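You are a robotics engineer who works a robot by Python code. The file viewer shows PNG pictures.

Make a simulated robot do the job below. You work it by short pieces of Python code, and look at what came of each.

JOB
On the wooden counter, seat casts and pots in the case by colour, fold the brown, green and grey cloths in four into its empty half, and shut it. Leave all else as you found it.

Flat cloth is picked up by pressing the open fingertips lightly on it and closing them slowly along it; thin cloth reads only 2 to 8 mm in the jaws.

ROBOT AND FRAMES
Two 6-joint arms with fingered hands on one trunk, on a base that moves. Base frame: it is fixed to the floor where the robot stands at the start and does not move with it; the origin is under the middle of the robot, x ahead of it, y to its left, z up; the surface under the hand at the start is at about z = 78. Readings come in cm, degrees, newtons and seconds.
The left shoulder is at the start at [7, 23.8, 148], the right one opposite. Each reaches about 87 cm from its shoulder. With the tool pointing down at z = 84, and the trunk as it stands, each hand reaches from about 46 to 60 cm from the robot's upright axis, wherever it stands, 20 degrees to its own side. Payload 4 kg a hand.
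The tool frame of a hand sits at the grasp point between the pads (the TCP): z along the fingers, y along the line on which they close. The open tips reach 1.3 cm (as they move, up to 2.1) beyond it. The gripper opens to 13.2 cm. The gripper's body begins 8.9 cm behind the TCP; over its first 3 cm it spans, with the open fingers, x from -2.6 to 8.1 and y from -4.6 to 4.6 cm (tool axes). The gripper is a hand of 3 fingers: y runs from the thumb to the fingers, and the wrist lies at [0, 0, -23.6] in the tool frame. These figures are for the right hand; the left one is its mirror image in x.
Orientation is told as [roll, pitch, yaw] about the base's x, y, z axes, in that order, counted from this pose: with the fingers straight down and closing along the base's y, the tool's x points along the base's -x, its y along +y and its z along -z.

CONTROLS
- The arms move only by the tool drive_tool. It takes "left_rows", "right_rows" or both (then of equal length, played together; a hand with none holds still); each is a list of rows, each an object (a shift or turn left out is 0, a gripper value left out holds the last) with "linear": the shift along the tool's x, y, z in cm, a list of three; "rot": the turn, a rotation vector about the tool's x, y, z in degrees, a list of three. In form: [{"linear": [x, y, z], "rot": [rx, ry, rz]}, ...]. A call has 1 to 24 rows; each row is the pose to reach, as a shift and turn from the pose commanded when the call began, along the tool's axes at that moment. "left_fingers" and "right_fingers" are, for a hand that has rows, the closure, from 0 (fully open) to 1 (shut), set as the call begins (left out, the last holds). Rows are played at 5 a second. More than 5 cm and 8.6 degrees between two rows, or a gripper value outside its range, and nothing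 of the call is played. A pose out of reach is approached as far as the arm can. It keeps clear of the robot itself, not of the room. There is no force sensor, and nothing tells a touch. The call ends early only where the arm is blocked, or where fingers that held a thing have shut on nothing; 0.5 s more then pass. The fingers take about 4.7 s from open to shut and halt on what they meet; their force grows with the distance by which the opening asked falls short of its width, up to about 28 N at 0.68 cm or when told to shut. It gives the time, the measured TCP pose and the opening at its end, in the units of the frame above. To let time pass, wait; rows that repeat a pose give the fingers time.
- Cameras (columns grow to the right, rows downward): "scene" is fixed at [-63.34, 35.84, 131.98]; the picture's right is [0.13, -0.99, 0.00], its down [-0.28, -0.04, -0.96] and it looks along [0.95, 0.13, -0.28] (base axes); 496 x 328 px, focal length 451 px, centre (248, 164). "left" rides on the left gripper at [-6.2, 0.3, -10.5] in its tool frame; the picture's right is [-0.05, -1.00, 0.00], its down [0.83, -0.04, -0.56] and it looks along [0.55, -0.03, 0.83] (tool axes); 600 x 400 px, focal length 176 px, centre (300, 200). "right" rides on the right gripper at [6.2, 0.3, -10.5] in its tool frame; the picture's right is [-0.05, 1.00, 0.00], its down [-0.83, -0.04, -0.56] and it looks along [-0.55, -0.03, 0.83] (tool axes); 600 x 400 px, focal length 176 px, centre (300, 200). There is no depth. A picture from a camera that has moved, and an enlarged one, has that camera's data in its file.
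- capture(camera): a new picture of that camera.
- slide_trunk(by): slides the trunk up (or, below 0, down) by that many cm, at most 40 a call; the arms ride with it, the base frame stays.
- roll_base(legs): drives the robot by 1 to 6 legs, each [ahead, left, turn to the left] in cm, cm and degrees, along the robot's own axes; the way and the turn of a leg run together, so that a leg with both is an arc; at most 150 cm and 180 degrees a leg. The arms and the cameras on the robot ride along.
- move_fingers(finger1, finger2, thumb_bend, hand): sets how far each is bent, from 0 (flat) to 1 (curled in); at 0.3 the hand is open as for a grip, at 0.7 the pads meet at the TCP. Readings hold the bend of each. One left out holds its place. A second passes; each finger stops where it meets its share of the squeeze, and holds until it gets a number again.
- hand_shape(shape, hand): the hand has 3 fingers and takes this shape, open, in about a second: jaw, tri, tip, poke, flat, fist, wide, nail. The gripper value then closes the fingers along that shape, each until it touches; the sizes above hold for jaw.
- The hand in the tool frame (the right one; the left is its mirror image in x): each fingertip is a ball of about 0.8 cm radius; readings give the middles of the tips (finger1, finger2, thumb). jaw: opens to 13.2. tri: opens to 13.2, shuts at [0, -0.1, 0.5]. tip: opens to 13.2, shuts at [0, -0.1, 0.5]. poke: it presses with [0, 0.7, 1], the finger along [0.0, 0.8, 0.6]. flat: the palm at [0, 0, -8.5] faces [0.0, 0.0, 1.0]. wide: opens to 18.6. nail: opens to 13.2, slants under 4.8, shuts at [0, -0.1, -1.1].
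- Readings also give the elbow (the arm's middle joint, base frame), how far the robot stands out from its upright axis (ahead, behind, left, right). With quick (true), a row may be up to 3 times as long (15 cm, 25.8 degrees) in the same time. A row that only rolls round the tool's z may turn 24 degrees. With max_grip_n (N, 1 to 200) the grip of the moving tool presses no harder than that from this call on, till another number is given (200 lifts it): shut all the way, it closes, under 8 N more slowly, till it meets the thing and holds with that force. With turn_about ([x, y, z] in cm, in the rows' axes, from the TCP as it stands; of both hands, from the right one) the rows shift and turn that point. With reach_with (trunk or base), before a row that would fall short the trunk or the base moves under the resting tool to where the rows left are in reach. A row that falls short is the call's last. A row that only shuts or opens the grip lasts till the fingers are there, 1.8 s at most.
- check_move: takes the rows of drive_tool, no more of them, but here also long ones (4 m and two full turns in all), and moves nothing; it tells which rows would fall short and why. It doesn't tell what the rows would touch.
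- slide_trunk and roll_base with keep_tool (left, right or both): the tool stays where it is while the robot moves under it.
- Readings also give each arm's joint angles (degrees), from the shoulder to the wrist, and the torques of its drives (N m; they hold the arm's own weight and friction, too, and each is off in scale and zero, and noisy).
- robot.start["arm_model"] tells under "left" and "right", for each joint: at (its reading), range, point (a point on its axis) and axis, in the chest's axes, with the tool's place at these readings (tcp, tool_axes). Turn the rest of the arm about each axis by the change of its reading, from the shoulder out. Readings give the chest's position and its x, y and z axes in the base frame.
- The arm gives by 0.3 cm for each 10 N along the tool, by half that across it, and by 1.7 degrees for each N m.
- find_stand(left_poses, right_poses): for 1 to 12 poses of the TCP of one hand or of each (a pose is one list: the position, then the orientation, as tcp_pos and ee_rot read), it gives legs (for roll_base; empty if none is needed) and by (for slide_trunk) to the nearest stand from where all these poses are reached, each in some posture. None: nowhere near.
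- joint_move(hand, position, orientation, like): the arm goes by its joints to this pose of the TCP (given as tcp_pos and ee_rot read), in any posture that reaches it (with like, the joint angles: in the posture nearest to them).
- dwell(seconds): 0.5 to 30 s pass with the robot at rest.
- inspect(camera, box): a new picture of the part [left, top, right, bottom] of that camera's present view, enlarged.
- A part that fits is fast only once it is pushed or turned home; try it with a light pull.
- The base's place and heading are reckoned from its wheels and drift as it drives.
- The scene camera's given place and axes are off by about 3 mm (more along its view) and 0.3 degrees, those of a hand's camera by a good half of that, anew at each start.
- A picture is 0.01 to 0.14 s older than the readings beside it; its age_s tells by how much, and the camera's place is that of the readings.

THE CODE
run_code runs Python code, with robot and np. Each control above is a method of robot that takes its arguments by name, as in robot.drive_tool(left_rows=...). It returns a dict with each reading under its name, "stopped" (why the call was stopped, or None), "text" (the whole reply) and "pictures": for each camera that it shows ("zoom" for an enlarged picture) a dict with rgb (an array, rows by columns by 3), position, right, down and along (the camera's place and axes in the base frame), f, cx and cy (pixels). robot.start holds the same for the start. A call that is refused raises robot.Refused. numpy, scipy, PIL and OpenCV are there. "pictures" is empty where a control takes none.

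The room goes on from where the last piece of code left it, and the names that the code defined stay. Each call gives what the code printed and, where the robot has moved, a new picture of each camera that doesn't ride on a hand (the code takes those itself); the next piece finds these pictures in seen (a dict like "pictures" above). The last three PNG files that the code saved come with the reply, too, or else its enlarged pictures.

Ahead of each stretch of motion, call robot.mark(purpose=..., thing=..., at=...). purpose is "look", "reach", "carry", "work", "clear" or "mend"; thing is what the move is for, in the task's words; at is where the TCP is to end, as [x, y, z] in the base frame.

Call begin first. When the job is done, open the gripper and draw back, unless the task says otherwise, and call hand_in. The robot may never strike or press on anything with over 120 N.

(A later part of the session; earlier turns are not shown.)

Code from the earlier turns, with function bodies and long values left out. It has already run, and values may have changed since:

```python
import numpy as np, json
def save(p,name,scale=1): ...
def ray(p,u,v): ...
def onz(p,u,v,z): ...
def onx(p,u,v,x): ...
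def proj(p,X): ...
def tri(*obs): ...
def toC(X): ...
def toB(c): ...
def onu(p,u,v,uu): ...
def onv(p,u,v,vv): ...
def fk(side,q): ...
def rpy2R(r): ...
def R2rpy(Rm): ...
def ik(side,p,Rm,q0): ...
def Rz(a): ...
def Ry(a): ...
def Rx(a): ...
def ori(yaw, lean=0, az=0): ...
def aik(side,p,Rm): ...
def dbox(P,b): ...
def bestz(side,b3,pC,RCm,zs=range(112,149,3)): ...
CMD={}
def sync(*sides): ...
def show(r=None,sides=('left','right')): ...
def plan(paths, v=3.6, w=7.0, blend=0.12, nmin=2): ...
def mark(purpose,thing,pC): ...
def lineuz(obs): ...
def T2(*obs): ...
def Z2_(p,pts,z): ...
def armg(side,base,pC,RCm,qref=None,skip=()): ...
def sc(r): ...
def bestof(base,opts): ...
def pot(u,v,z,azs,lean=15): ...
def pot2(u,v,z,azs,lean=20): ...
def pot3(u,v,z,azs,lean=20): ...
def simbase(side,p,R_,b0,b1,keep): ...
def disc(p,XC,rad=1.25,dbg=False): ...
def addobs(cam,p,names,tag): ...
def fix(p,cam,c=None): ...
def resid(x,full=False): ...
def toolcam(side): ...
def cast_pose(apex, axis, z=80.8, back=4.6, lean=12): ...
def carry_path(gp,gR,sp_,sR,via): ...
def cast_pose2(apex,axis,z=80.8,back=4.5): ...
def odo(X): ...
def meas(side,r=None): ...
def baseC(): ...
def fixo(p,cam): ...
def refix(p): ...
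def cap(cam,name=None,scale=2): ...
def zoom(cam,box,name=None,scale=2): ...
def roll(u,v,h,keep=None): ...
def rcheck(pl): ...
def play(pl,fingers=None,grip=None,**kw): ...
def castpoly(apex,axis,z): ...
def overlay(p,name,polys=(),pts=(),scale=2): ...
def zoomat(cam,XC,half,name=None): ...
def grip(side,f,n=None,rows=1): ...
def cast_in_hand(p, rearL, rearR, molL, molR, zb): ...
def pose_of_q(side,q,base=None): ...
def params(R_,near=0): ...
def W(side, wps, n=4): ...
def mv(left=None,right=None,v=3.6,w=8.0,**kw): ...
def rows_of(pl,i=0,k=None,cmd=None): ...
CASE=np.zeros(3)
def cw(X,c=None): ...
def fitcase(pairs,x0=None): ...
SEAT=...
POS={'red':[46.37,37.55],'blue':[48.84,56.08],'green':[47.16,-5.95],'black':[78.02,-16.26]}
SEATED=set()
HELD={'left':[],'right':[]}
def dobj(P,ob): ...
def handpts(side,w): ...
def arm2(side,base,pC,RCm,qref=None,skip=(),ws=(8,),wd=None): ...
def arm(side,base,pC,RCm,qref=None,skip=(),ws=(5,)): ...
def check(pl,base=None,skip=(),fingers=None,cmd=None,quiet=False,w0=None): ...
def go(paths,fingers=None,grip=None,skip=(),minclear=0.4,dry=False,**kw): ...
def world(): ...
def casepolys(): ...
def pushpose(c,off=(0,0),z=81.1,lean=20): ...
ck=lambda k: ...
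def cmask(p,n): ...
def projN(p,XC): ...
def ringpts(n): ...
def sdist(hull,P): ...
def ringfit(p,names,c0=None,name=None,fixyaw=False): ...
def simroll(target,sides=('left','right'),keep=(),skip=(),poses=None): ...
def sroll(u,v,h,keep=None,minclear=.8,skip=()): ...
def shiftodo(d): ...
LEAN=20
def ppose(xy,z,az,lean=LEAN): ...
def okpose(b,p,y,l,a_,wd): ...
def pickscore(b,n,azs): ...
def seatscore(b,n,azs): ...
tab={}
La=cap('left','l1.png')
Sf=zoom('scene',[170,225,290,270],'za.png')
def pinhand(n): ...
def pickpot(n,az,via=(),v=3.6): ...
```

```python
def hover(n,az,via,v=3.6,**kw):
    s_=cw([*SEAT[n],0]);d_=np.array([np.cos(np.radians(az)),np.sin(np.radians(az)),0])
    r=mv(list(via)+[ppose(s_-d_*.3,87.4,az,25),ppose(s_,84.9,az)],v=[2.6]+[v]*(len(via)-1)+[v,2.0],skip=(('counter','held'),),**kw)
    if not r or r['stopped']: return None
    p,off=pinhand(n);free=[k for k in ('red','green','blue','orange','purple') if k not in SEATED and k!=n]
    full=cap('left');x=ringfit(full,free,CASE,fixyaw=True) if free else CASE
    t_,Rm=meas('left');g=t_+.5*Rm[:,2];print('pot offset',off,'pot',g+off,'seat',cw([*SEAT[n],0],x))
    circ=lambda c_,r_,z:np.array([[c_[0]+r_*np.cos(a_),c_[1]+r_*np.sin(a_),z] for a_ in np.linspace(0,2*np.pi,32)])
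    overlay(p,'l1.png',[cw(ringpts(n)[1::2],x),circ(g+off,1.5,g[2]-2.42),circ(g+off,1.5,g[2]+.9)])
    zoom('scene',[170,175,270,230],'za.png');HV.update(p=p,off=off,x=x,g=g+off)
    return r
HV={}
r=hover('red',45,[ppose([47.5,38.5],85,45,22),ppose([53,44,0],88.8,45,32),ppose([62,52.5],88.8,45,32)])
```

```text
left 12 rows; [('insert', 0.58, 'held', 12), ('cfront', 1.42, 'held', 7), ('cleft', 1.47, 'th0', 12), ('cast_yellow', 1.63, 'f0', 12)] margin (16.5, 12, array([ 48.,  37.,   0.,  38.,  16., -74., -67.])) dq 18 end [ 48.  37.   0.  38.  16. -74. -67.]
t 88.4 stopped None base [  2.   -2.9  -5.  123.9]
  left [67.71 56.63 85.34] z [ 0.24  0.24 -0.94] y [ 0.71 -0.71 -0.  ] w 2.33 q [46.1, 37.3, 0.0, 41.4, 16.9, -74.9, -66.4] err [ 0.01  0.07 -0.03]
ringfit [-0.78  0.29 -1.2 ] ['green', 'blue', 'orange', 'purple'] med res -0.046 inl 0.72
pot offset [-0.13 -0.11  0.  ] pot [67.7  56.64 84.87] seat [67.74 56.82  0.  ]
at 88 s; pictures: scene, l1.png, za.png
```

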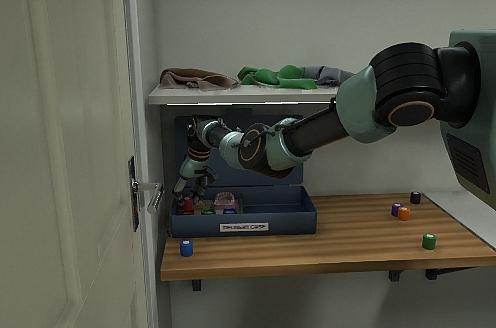

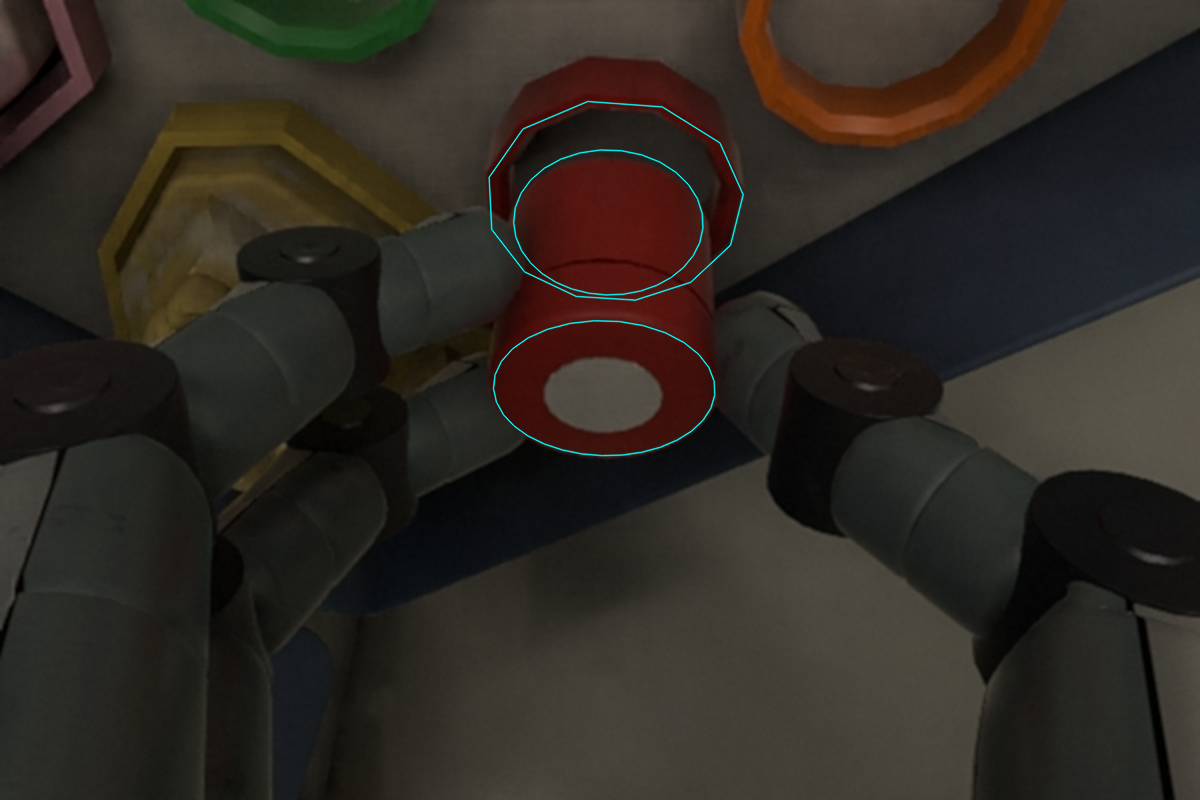

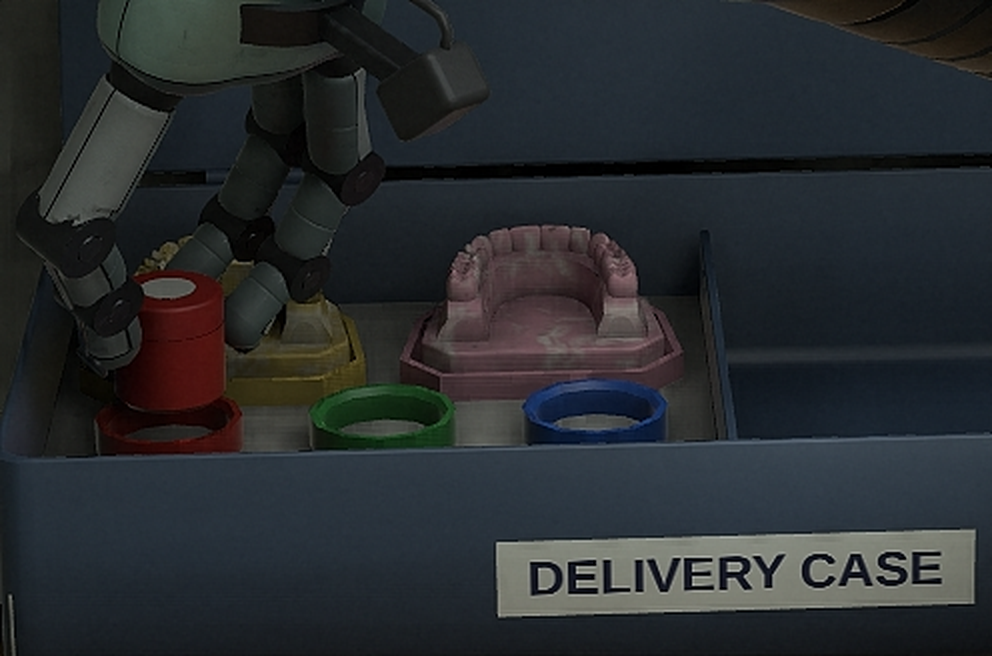

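```python
def seat(n,az,adj=None):
    d_=np.array([np.cos(np.radians(az)),np.sin(np.radians(az)),0])
    if adj is None: adj=(cw([*SEAT[n],0],HV['x'])-HV['g']-d_*.12)*[1,1,0]*.8
    print('adjust',adj);c=CMD['left'][0]+np.array(adj);dz=HV['g'][2]-83.25;HELD['left']=[]
    r=mv([(c-[0,0,.4],az-180,LEAN,az),(c-[0,0,dz],az-180,LEAN,az)],v=0.8,blend=.1,minclear=0)
    if not r or r['stopped']: return None
    mark('clear',n+' pot',c+[0,0,2]);r=grip('left',0.725);SEATED.add(n);return r
def leave(az): c=CMD['left'][0];return (c+[0,0,3.0]-0.5*ori(az-180,LEAN,az)[:,2],az-180,LEAN,az)
r=seat('red',45);Sa=zoom('scene',[170,175,270,230],'za.png');pinhand('red');save(pinhand('red')[0],'l2.png',2)
print(r['left_joint torques'])
```

```text
adjust [-0.04  0.07 -0.  ]
left 4 rows; [('insert', 0.17, 'f0', 4), ('cast_yellow', 1.27, 'f0', 4), ('cleft', 1.35, 'th0', 4)] margin (13.7, 4, array([ 48.,  36.,   0.,  36.,  16., -71., -68.])) dq 5 end [ 48.  36.   0.  36.  16. -71. -68.]
t 89.4 stopped None base [  2.1  -2.9  -5.  123.9]
  left [67.69 56.67 83.69] z [ 0.24  0.25 -0.94] y [ 0.71 -0.71 -0.  ] w 2.33 q [46.5, 36.6, 0.0, 38.0, 16.3, -71.9, -66.8] err [ 0.03  0.04 -0.06]
t 90.6 left w 3.52 tips [[-1.16, 2.55, 0.57], [1.21, 2.57, 0.47], [0.04, -2.74, 0.4]] pos [67.69 56.67 83.72]
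[13.03, 7.61, 0.2, 6.42, -0.06, 0.28, -0.03]
at 91 s; pictures: scene, za.png, l2.png
```

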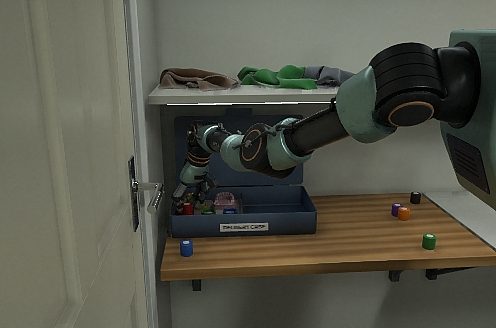

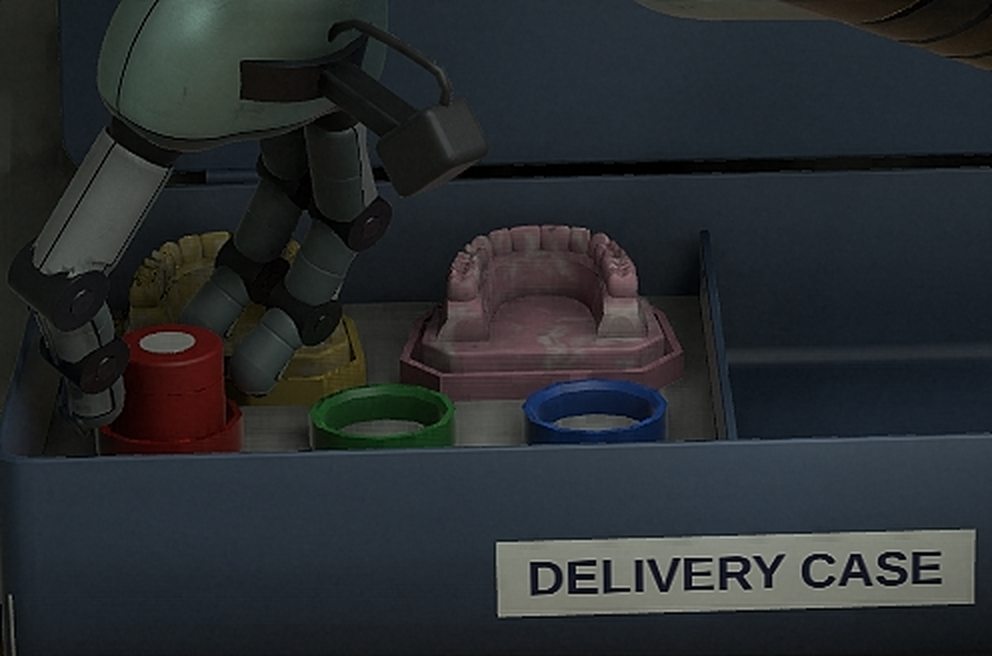

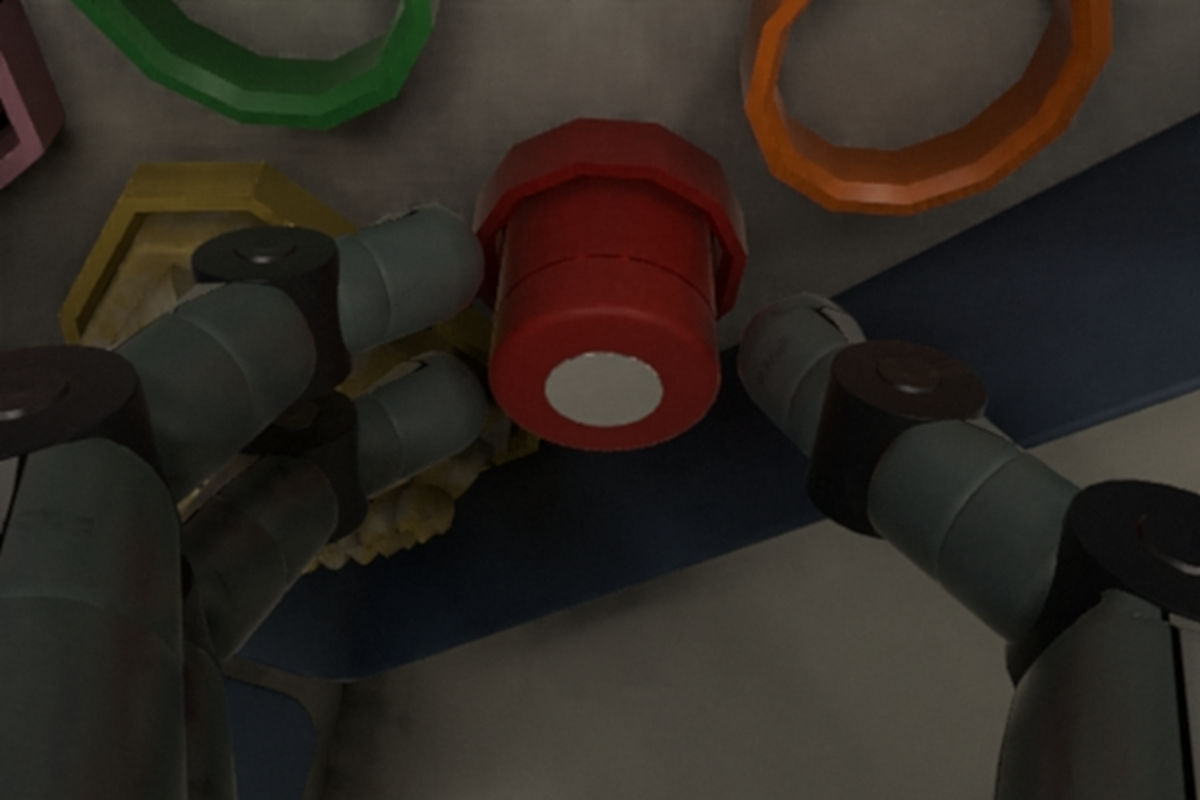

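```python
def pickpot(n,az,via=(),v=3.6,first=2.2,minclear=0.15,f=0.6,dry=False):
    if not dry: mark('reach',n+' pot',[*POS[n],81])
    r=mv(list(via)+[ppose(POS[n],84.0,az),ppose(POS[n],80.42,az)],fingers={'left':f},v=[first]+[v]*len(via[1:])+[v,2.0],minclear=minclear,dry=dry)
    if not r or r['stopped']: return None
    mark('carry',n+' pot',cw([*SEAT[n],83.8]))
    r=grip('left',1,12);p,off=pinhand(n);save(p,'l2.png',2);print('offset',off)
    if not 2.0<r['left_gripper_width']<3.0: print('bad grip');return None
    POS[n]=None;t_,Rm=CMD['left'];c_=t_+.5*Rm[:,2]
    HELD['left']=[(Rm.T@(c_+[1.25*np.cos(a_),1.25*np.sin(a_),-2.12]-t_),.3) for a_ in np.arange(8)*np.pi/4]
    return r
POS['red']=None
r=pickpot('blue',60,via=[leave(45),ppose([61,55.5],87.3,50,24),ppose([53,55.5],87,60,22)])
if r: r=hover('blue',30,[ppose([49.5,55],85,60,22),ppose([53,50],88.8,50,32),ppose([62,44.5],88.8,35,32)])
```

```text
left 10 rows; [('pot_red', 0.44, 'th0', 1), ('cleft', 0.81, 'th0', 1), ('insert', 0.82, 'f0', 1), ('cast_yellow', 0.89, 'f0', 1)] margin (15.4, 1, array([ 47.,  37.,   0.,  37.,  16., -72., -67.])) dq 18 end [-11.  65.   0.  90.  46. -72. -20.]
t 93.7 stopped None base [  1.9  -2.9  -5.  123.9]
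  left [48.81 56.01 80.94] z [ 0.17  0.3  -0.94] y [ 0.87 -0.5   0.  ] w 5.15 q [-11.2, 65.7, 0.0, 90.6, 46.4, -71.3, -19.3] err [0.05 0.08 0.05]
t 95.6 left w 2.35 tips [[-1.16, 2.23, 0.65], [1.18, 2.01, 0.57], [0.03, -2.01, 0.44]] pos [48.85 56.01 80.95]
offset [-0.03 -0.44  0.  ]
left 11 rows; [('insert', 0.58, 'held', 11), ('divider', 1.12, 'f0', 11), ('cfront', 1.43, 'held', 7), ('led', 1.68, 'wrist', 7)] margin (29.2, 9, array([ 22.,  36.,   0.,  86.,  20., -86., -58.])) dq 12 end [ 33.  32.   0.  68.  19. -85. -67.]
t 98.9 stopped None base [  2.   -2.9  -5.  123.9]
  left [67.47 44.36 85.41] z [ 0.29  0.17 -0.94] y [ 0.5  -0.87  0.  ] w 2.3 q [32.6, 31.9, 0.0, 68.8, 19.5, -85.8, -67.0] err [0.06 0.14 0.04]
ringfit [-0.71  0.19 -1.2 ] ['green', 'orange', 'purple'] med res -0.061 inl 0.53
pot offset [-0.39 -0.37  0.  ] pot [67.23 44.07 84.94] seat [67.55 44.34  0.  ]
at 99 s; pictures: scene, l2.png, l1.png, za.png
```

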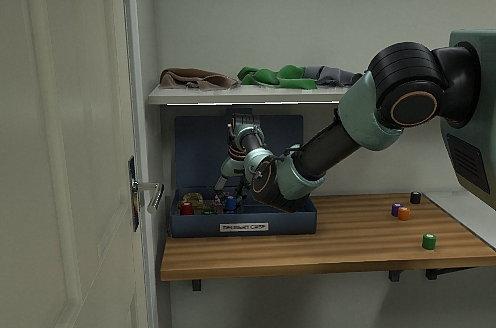

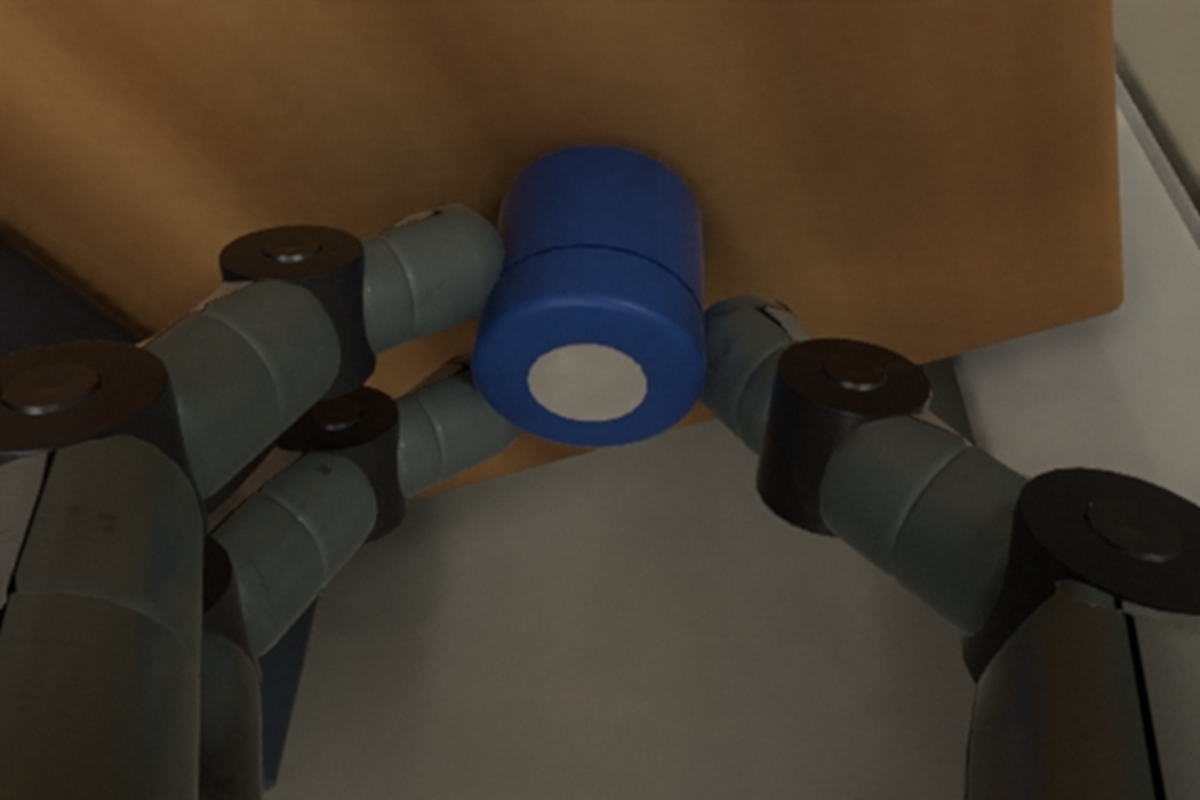

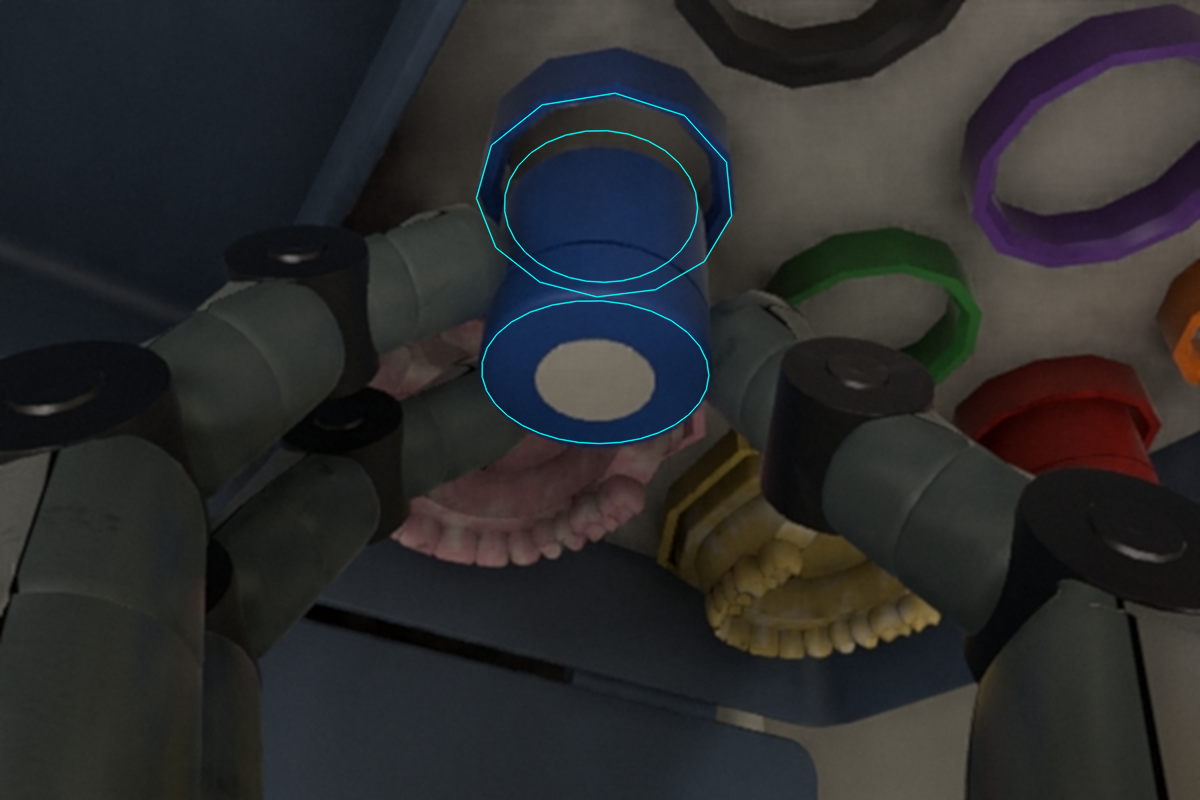

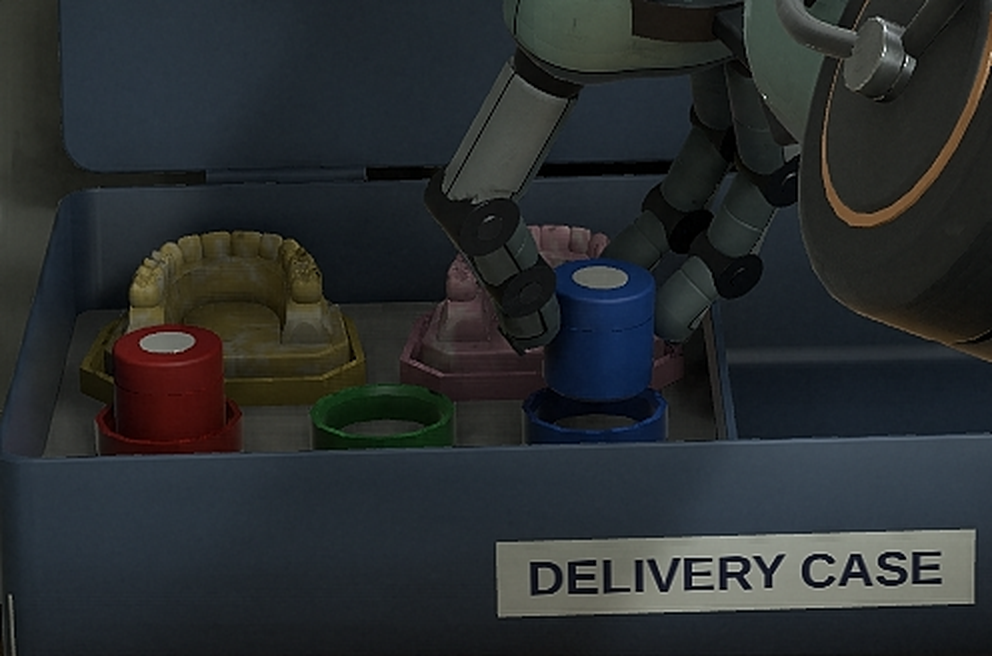

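```python
def seat(n,az,adj=None):
    if adj is None: adj=(cw([*SEAT[n],0],HV['x'])-(HV['g']-0.6*HV['off']))*[1,1,0]*.85
    print('adjust',adj);c=CMD['left'][0]+np.array(adj);dz=HV['g'][2]-83.22;HELD['left']=[]
    r=mv([(c-[0,0,.4],az-180,LEAN,az),(c-[0,0,dz],az-180,LEAN,az)],v=0.8,blend=.1,minclear=0)
    if not r or r['stopped']: return None
    mark('clear',n+' pot',c+[0,0,2]);r=grip('left',0.725);SEATED.add(n);return r
r=seat('blue',30);save(pinhand('blue')[0],'l2.png',2)
if r:
    r=mv([leave(30),ppose([64,39],88,15,28)],v=[2.2,3.2],minclear=.15)
    Sa=zoom('scene',[170,175,270,230],'za.png')
for b in ((5,-16,-8,124),(4,-15,-10,124),(6,-17,-7,124),(5,-17,-9,124)):
    print(b,{n:(pickscore(b,n,(-100,-80,-60,-45,-30)),seatscore(b,n,(20,35,50,60))) for n in ('green','black','orange','purple')})
```

```text
adjust [ 0.08  0.04 -0.  ]
left 4 rows; [('divider', 0.07, 'f0', 4), ('insert', 0.07, 'f0', 4), ('cast_pink', 1.52, 'f0', 4)] margin (30.0, 1, array([ 33.,  32.,   0.,  68.,  19., -85., -67.])) dq 2 end [ 32.  31.   0.  66.  19. -83. -68.]
t 100.7 stopped None base [  2.   -2.9  -5.  123.9]
  left [67.51 44.33 83.7 ] z [ 0.29  0.17 -0.94] y [ 0.5  -0.87  0.  ] w 2.3 q [32.1, 31.1, 0.0, 66.8, 18.9, -83.2, -67.3] err [0.02 0.08 0.05]
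t 102.1 left w 3.88 tips [[-1.25, 2.7, 0.39], [1.25, 2.59, 0.57], [-0.01, -2.77, 0.41]] pos [67.51 44.34 83.64]
left 5 rows; [('divider', -0.11, 'f0', 1), ('pot_blue', 0.44, 'th0', 1), ('insert', 0.68, 'f0', 1), ('cast_pink', 1.18, 'f0', 1)] margin (27.5, 3, array([ 29.,  33.,   0.,  76.,  22., -88., -67.])) dq 10 end [ 17.  37.   0.  95.  28. -84. -68.]
NOT RUN: clearance
(5, -16, -8, 124) {'green': ((1.8, -60), (2.14, 35)), 'black': ((3.19, -30), (2.32, 60)), 'orange': ((4.21, -30), (-1.75, 50)), 'purple': ((4.21, -30), (2.14, 60))}
(4, -15, -10, 124) {'green': ((2.1, -60), (2.2, 50)), 'black': ((2.65, -30), (2.21, 60)), 'orange': ((4.21, -30), (1.05, 50)), 'purple': ((4.21, -30), (2.0, 60))}
(6, -17, -7, 124) {'green': ((1.65, -60), (2.14, 35)), 'black': ((4.12, -30), (2.32, 60)), 'orange': ((4.21, -45), (-9, 60)), 'purple': ((4.21, -30), (2.13, 60))}
(5, -17, -9, 124) {'green': ((3.35, -45), (0.45, 35)), 'black': ((4.04, -30), (2.13, 60)), 'orange': ((4.21, -30), (-9, 60)), 'purple': ((4.21, -30), (1.97, 60))}
at 102 s; pictures: scene, l2.png, za.png
```

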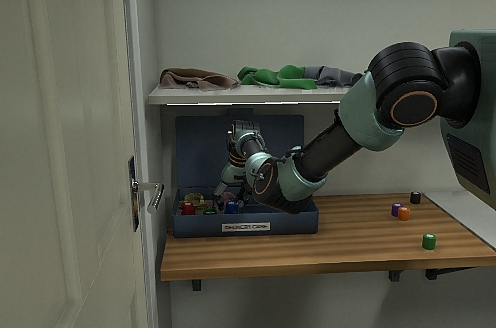

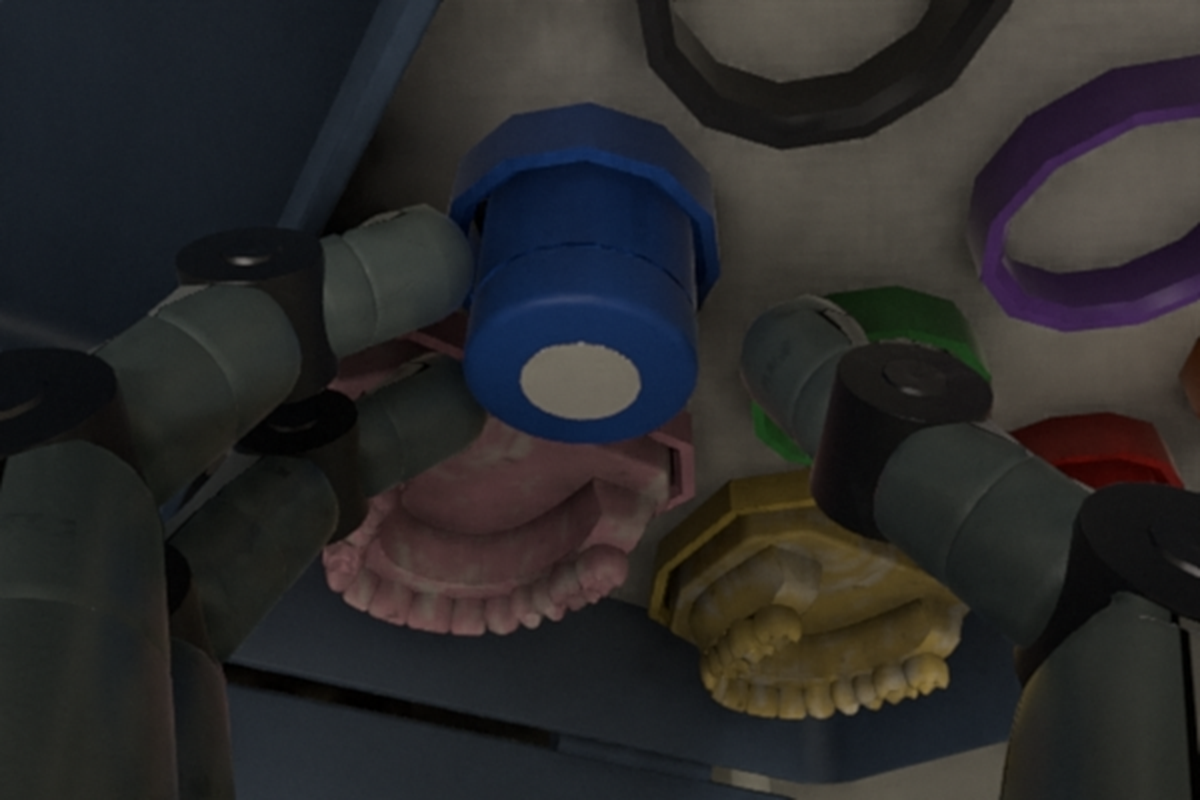

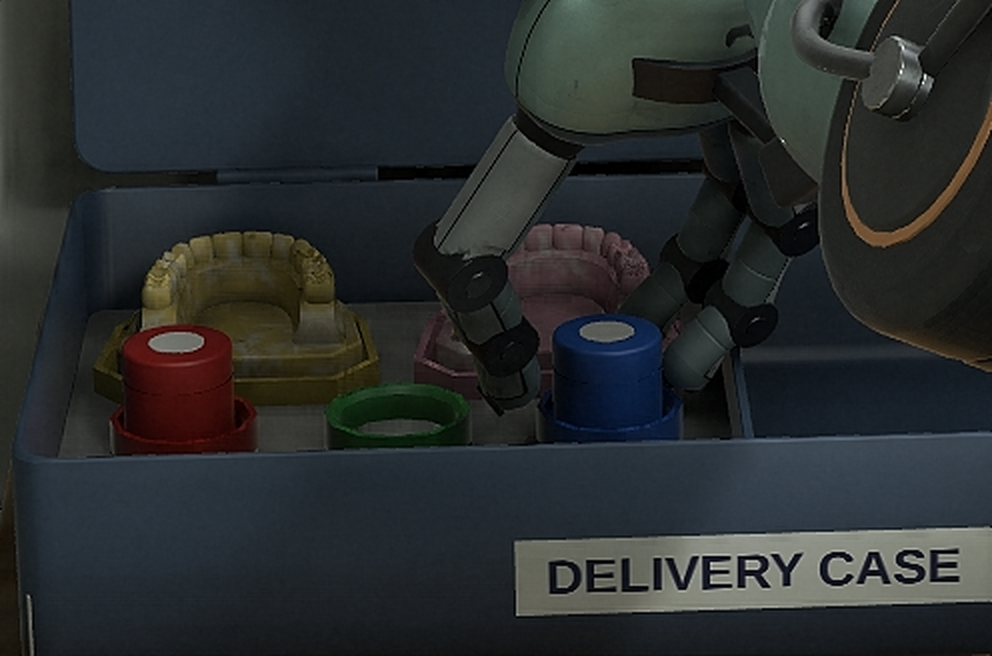

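```python
CASE[:]=ringfit(Sa,['green'],CASE+[0,-.4,0],fixyaw=True);CASE[0]=-.7
r=mv([leave(30),ppose([63,40],88,15,28)],v=[2.2,3.2],minclear=.05,skip=(('divider','f0'),('pot_blue','f0')))
if r:
    La=cap('left','l2.png');x=ringfit(La,['green','orange','purple'],CASE,'l1.png')
    for n in ('red','blue'):
        d=disc(La,cw([*SEAT[n],84.2],x))
        if d: print(n,toC(onz(La,*d[0],84.2)),cw([*SEAT[n],84.2],x))
    mark('reach','green pot',[*POS['green'],81])
    r=sroll(4,-14.5,-10,minclear=.3)
    La=cap('left','l2.png');Sa=zoom('scene',[170,175,270,230],'za.png');ringfit(Sa,['green'],CASE,fixyaw=True)
    print(ringfit(La,['green','orange','purple'],CASE))
```

```text
ringfit [-0.8  -0.19 -1.2 ] ['green'] med res -0.054 inl 0.53
left 5 rows; [('insert', 0.68, 'f0', 1), ('pot_blue', 0.74, 'th0', 1), ('cast_pink', 1.16, 'f0', 1), ('led', 1.66, 'wrist', 5)] margin (27.5, 3, array([ 29.,  34.,   0.,  76.,  22., -88., -67.])) dq 12 end [ 14.  40.   0.  96.  31. -83. -67.]
t 103.7 stopped None base [  2.   -2.9  -5.  123.9]
  left [62.81 39.88 88.4 ] z [ 0.45  0.12 -0.88] y [ 0.25 -0.97 -0.  ] w 3.83 q [14.3, 40.5, 0.0, 96.6, 30.5, -83.6, -67.1] err [ 0.04 -0.06 -0.04]
ringfit [-0.41 -0.21  0.01] ['green', 'orange', 'purple'] med res -0.093 inl 0.48
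red [67.57 56.19 84.2 ] [67.78 56.29 84.2 ]
blue [67.32 43.75 84.2 ] [67.78 43.91 84.2 ]
base move left [('led', 1.68, 'wrist', np.float64(0.0)), ('cright', 1.92, 'f0', np.float64(1.0)), ('shelf', 2.08, 'wrist', np.float64(0.0))] margin 31.8 end [68.31 22.89 88.44]
base move right [('table', 10.59, 'f0', np.float64(0.0)), ('counter', 13.33, 'f0', np.float64(0.0)), ('bracket', 18.11, 'f0', np.float64(0.0))] margin 8.2 end [ 45.62 -52.44  91.15]
t 105.5 stopped None base [  4.  -14.4 -10.1 123.9]
  left [68.4  22.84 88.4 ] z [ 0.46  0.08 -0.88] y [ 0.17 -0.99 -0.  ] w 3.83 q [14.4, 40.5, 0.0, 96.5, 30.5, -83.7, -67.1] err [0. 0. 0.]
  right [ 45.62 -52.41  91.14] z [ 0.8  -0.14 -0.58] y [0.18 0.98 0.  ] w 13.2 q [-22.7, 33.9, 0.0, 136.1, 8.2, -56.7, -61.2] err [0. 0. 0.]
ringfit [-0.81 -0.28 -1.2 ] ['green'] med res -0.076 inl 0.51
ringfit [-1.66 -0.64 -6.04] ['green', 'purple'] med res -0.123 inl 0.38
[-1.66 -0.64 -6.04]
at 105 s; pictures: scene, l1.png, l2.png, za.png
```

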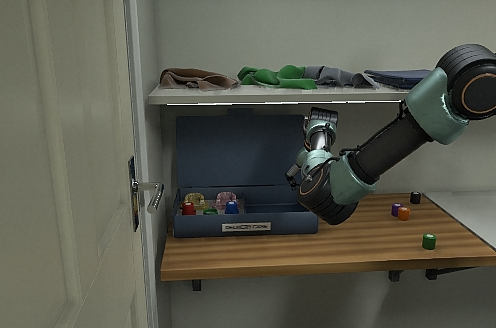

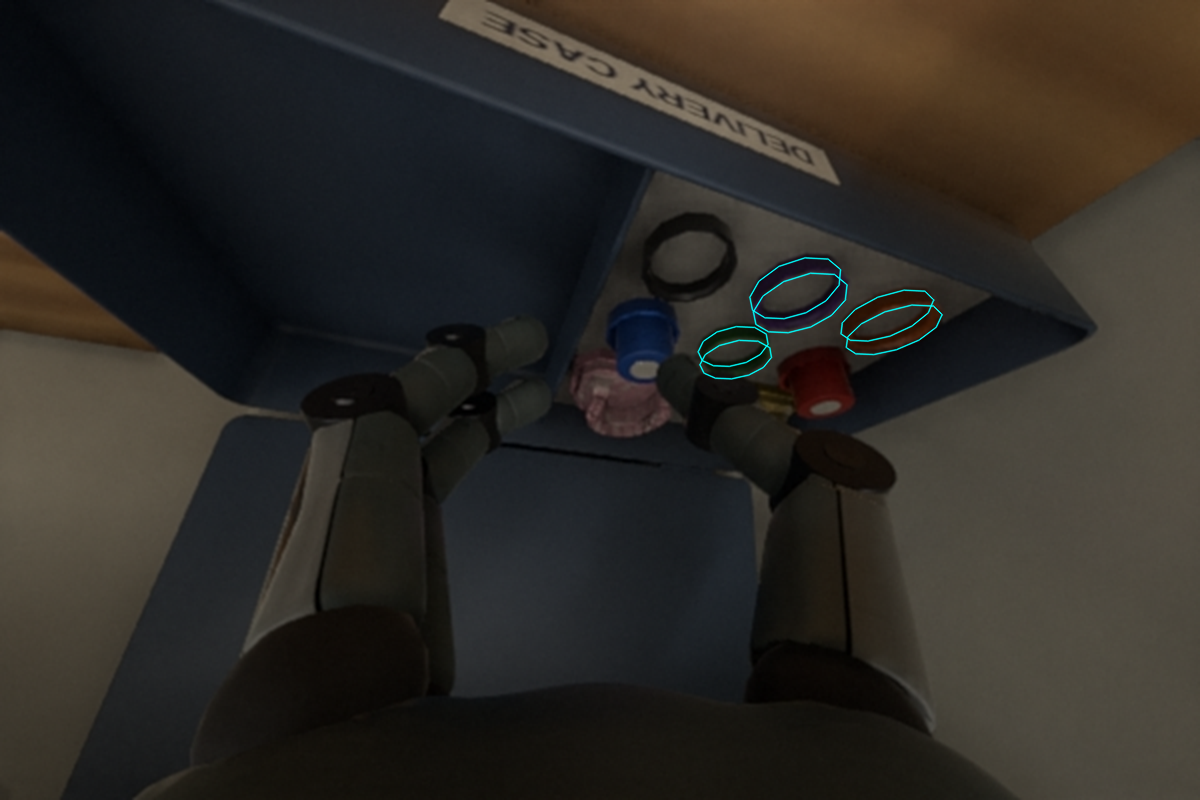

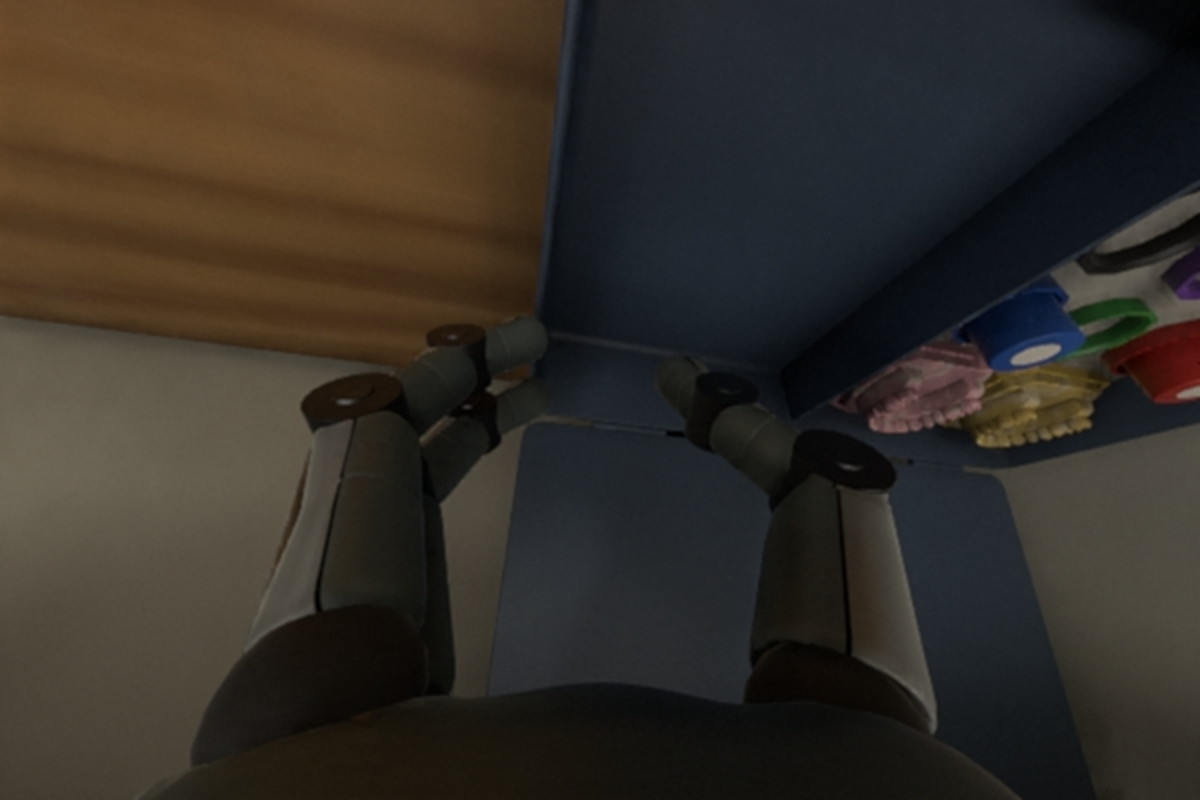

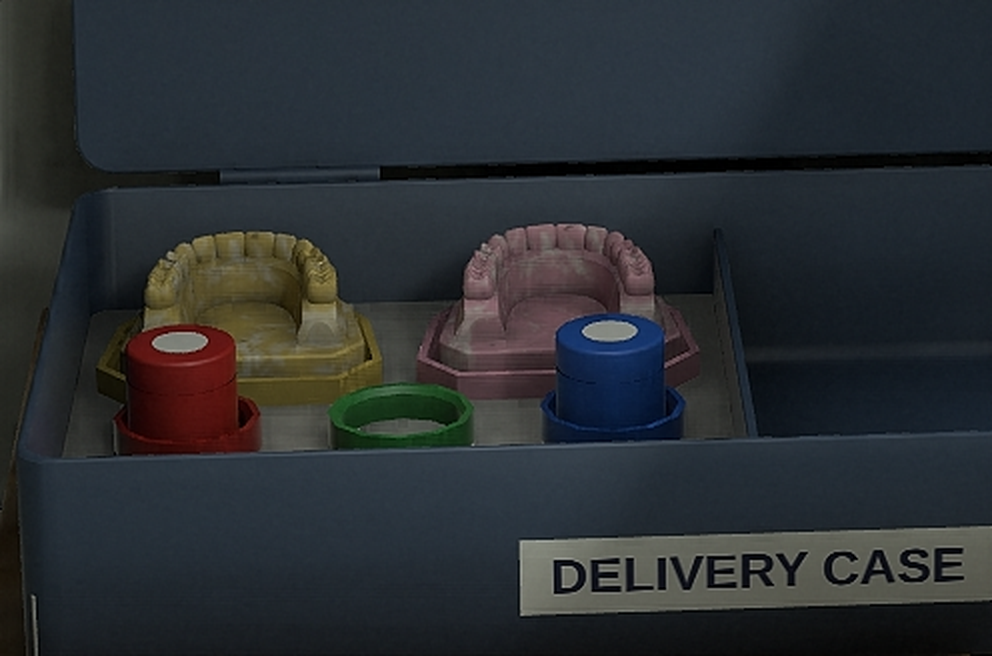

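```python
CASE[:]=[-.65,-.3,-.8]
def pickpot2(n,az,via,first=3.2,f=0.6,minclear=.15,others=()):
    mark('reach',n+' pot',[*POS[n],81])
    r=mv(list(via)+[ppose(POS[n],83.8,az)],fingers={'left':f},v=[first]+[3.6]*len(via),minclear=minclear)
    if not r or r['stopped']: return None
    p=zoomat('left',[*POS[n],81.3],6);d=disc(p,[*POS[n],81.32]);e=toC(onz(p,*d[0],81.32))[:2]-POS[n];print('seen off by',e);save(p,'zb.png',2)
    if np.linalg.norm(e)>1.2: return None
    shiftodo(-e)
    r=mv([ppose(POS[n],80.42,az)],v=2.0,minclear=minclear)
    if not r or r['stopped']: return None
    mark('carry',n+' pot',cw([*SEAT[n],83.8]))
    r=grip('left',1,12);p,off=pinhand(n);save(p,'l2.png',2);print('offset',off)
    if not 2.0<r['left_gripper_width']<3.0: print('bad grip');return None
    POS[n]=None;t_,Rm=CMD['left'];c_=t_+.5*Rm[:,2]
    HELD['left']=[(Rm.T@(c_+[1.25*np.cos(a_),1.25*np.sin(a_),-2.12]-t_),.3) for a_ in np.arange(8)*np.pi/4]
    return r
r=pickpot2('green',-55,[ppose([62,14],87.6,-15,26)])
if r:
    GV=[ppose([48,-4],85,-50,22),ppose([53,14],88.8,-5,32),ppose([60,34],88.8,35,32),ppose([65,46],88.8,48,32)]
    s_=cw([*SEAT['green'],0])
    r=hover('green',50,GV)
```

```text
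left 12 rows; [('led', 1.65, 'wrist', 4), ('pot_green', 1.67, 'f0', 11), ('shelf', 1.98, 'wrist', 2), ('cright', 2.06, 'f0', 1)] margin (3.2, 12, array([  -5.,   -7.,    0.,  128.,    8., -109., -133.])) dq 10 end [  -5.   -7.    0.  128.    8. -109. -133.]
t 108.6 stopped None base [  4.  -14.6 -10.  123.9]
  left [47.03 -5.86 84.24] z [ 0.19 -0.28 -0.94] y [-0.82 -0.58  0.  ] w 5.35 q [-5.1, -7.7, 0.0, 128.0, 7.1, -108.8, -133.2] err [-0.03 -0.05 -0.03]
seen off by [-0.2   0.34]
left 3 rows; [('pot_green', 1.17, 'th0', 2), ('counter', 1.21, 'f0', 3)] margin (4.6, 1, array([  -5.,   -6.,    0.,  127.,    8., -108., -133.])) dq 4 end [  -8.   -5.    0.  124.   10. -102. -133.]
t 109.6 stopped None base [  4.1 -14.9 -10.  123.9]
  left [47.08 -5.8  80.86] z [ 0.19 -0.28 -0.94] y [-0.82 -0.58  0.  ] w 5.35 q [-8.2, -5.7, 0.0, 124.4, 9.0, -102.1, -133.3] err [ 0.01  0.01 -0.03]
t 111.5 left w 2.65 tips [[-1.32, 1.76, 0.46], [1.25, 2.12, 0.5], [0.0, -2.1, 0.34]] pos [47.08 -5.78 80.86]
offset [-0.1  -0.04  0.  ]
left row 9 unreachable [53.09 14.93 89.13]
left row 9 unreachable [53.64 16.56 89.22]
left row 10 unreachable [54.23 18.24 89.22]
left row 10 unreachable [54.83 19.91 89.22]
left row 11 unreachable [55.42 21.58 89.22]
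left row 11 unreachable [56.02 23.25 89.22]
left row 12 unreachable [56.61 24.92 89.22]
left row 12 unreachable [57.21 26.6  89.22]
left row 13 unreachable [57.8  28.27 89.22]
left row 13 unreachable [58.39 29.94 89.22]
left row 14 unreachable [58.99 31.61 89.22]
left row 14 unreachable [59.59 33.28 89.22]
left 21 rows; [('insert', 0.58, 'held', 21), ('led', 1.27, 'fore', 16), ('shelf', 1.32, 'fore', 15), ('pot_blue', 1.46, 'f0', 21)] margin (9.2, 2, array([  -6.,    1.,    0.,  129.,   15., -106., -124.])) dq 58 end [ 40.  49.   0.  38.  27. -72. -65.]
NOT RUN: left hand would fall short: row 9, 10, 11, 12, 13, 14, 15, 16, 17, 18, 19, 20, 21 (row 9: the arm can't take that pose from this posture; short by 1.8 cm and 4.0 degrees; another posture of the arm reaches the last pose; with reach_with the robot looks for a place from which the rows are in reach)
at 112 s; pictures: scene, zb.png, l2.png
```

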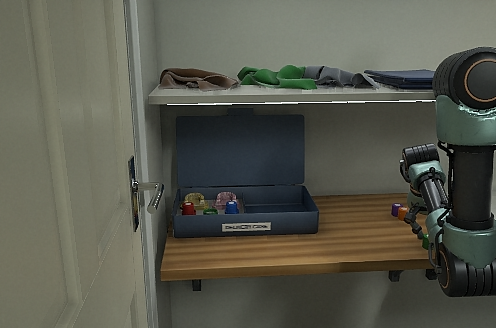

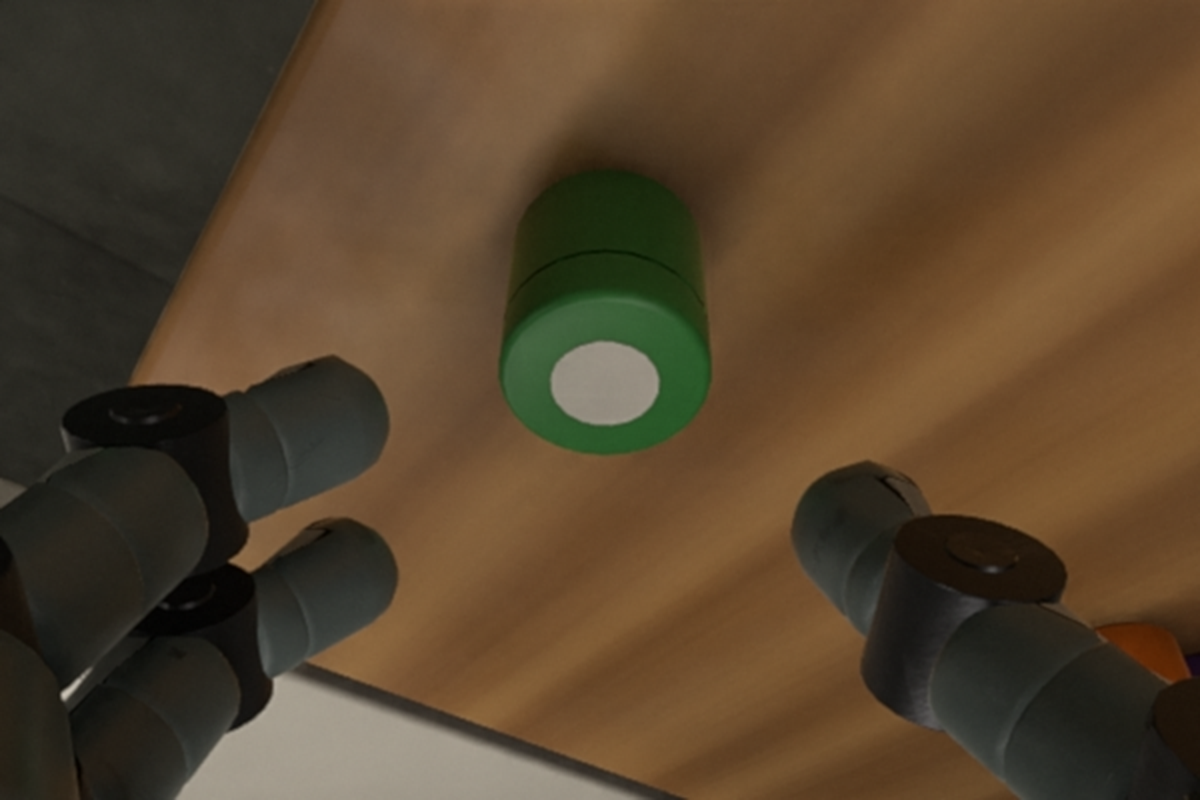

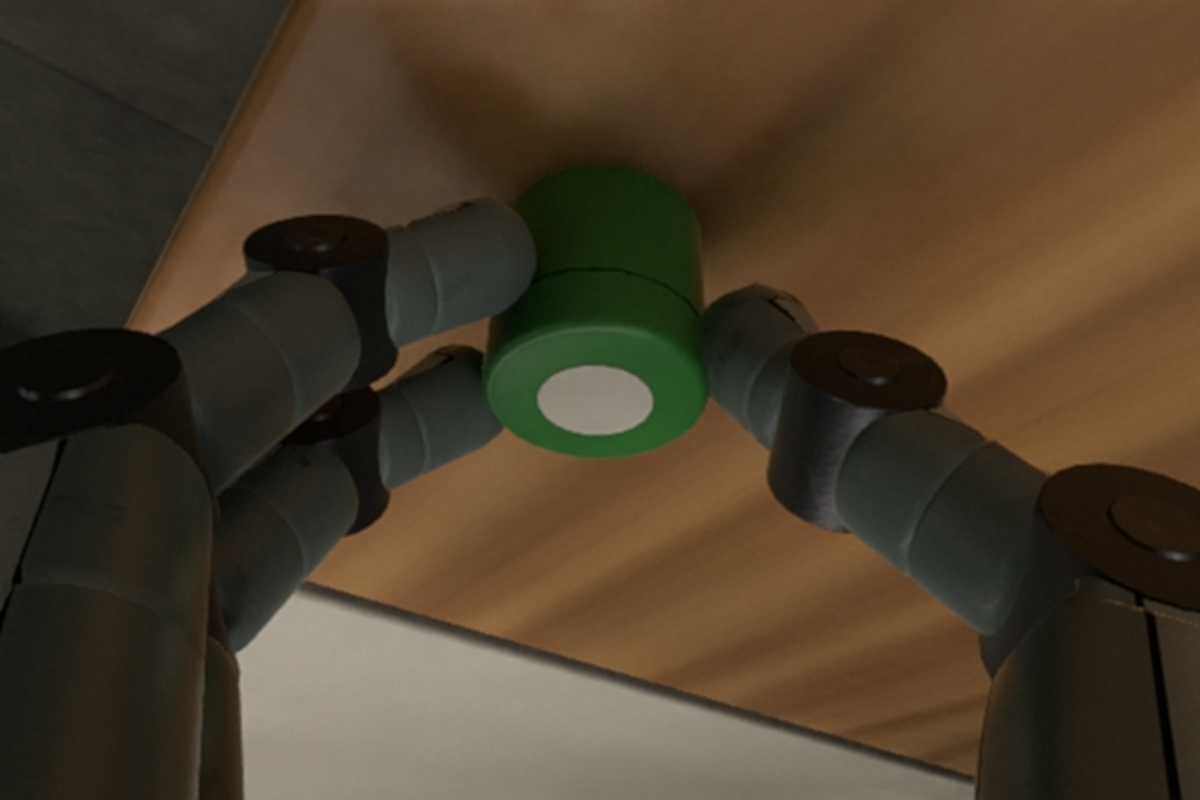

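```python
GV=[ppose([48.5,-4.5],84.8,-50,22),ppose([59,13],88.8,10,32),ppose([65,32],88.8,42,32),ppose([66,45],88.8,50,32)]
r=hover('green',50,GV)
```

```text
left 23 rows; [('insert', 0.58, 'held', 23), ('led', 1.46, 'wrist', 13), ('cright', 1.46, 'held', 13), ('pot_blue', 1.46, 'f0', 23)] margin (9.0, 1, array([  -8.,   -4.,    0.,  125.,   10., -103., -132.])) dq 18 end [ 40.  49.   0.  38.  27. -72. -65.]
t 116.8 stopped None base [  4.3 -14.7 -10.1 123.9]
  left [67.63 50.07 85.27] z [ 0.22  0.26 -0.94] y [ 0.77 -0.64  0.  ] w 2.6 q [38.4, 49.5, 0.0, 40.6, 28.0, -72.5, -63.9] err [ 0.07  0.18 -0.1 ]
ringfit [-0.39 -0.5  -0.8 ] ['orange', 'purple'] med res -0.081 inl 0.5
pot offset [0.14 0.19 0.  ] pot [67.88 50.39 84.8 ] seat [67.93 49.83  0.  ]
at 117 s; pictures: scene, l1.png, za.png
```

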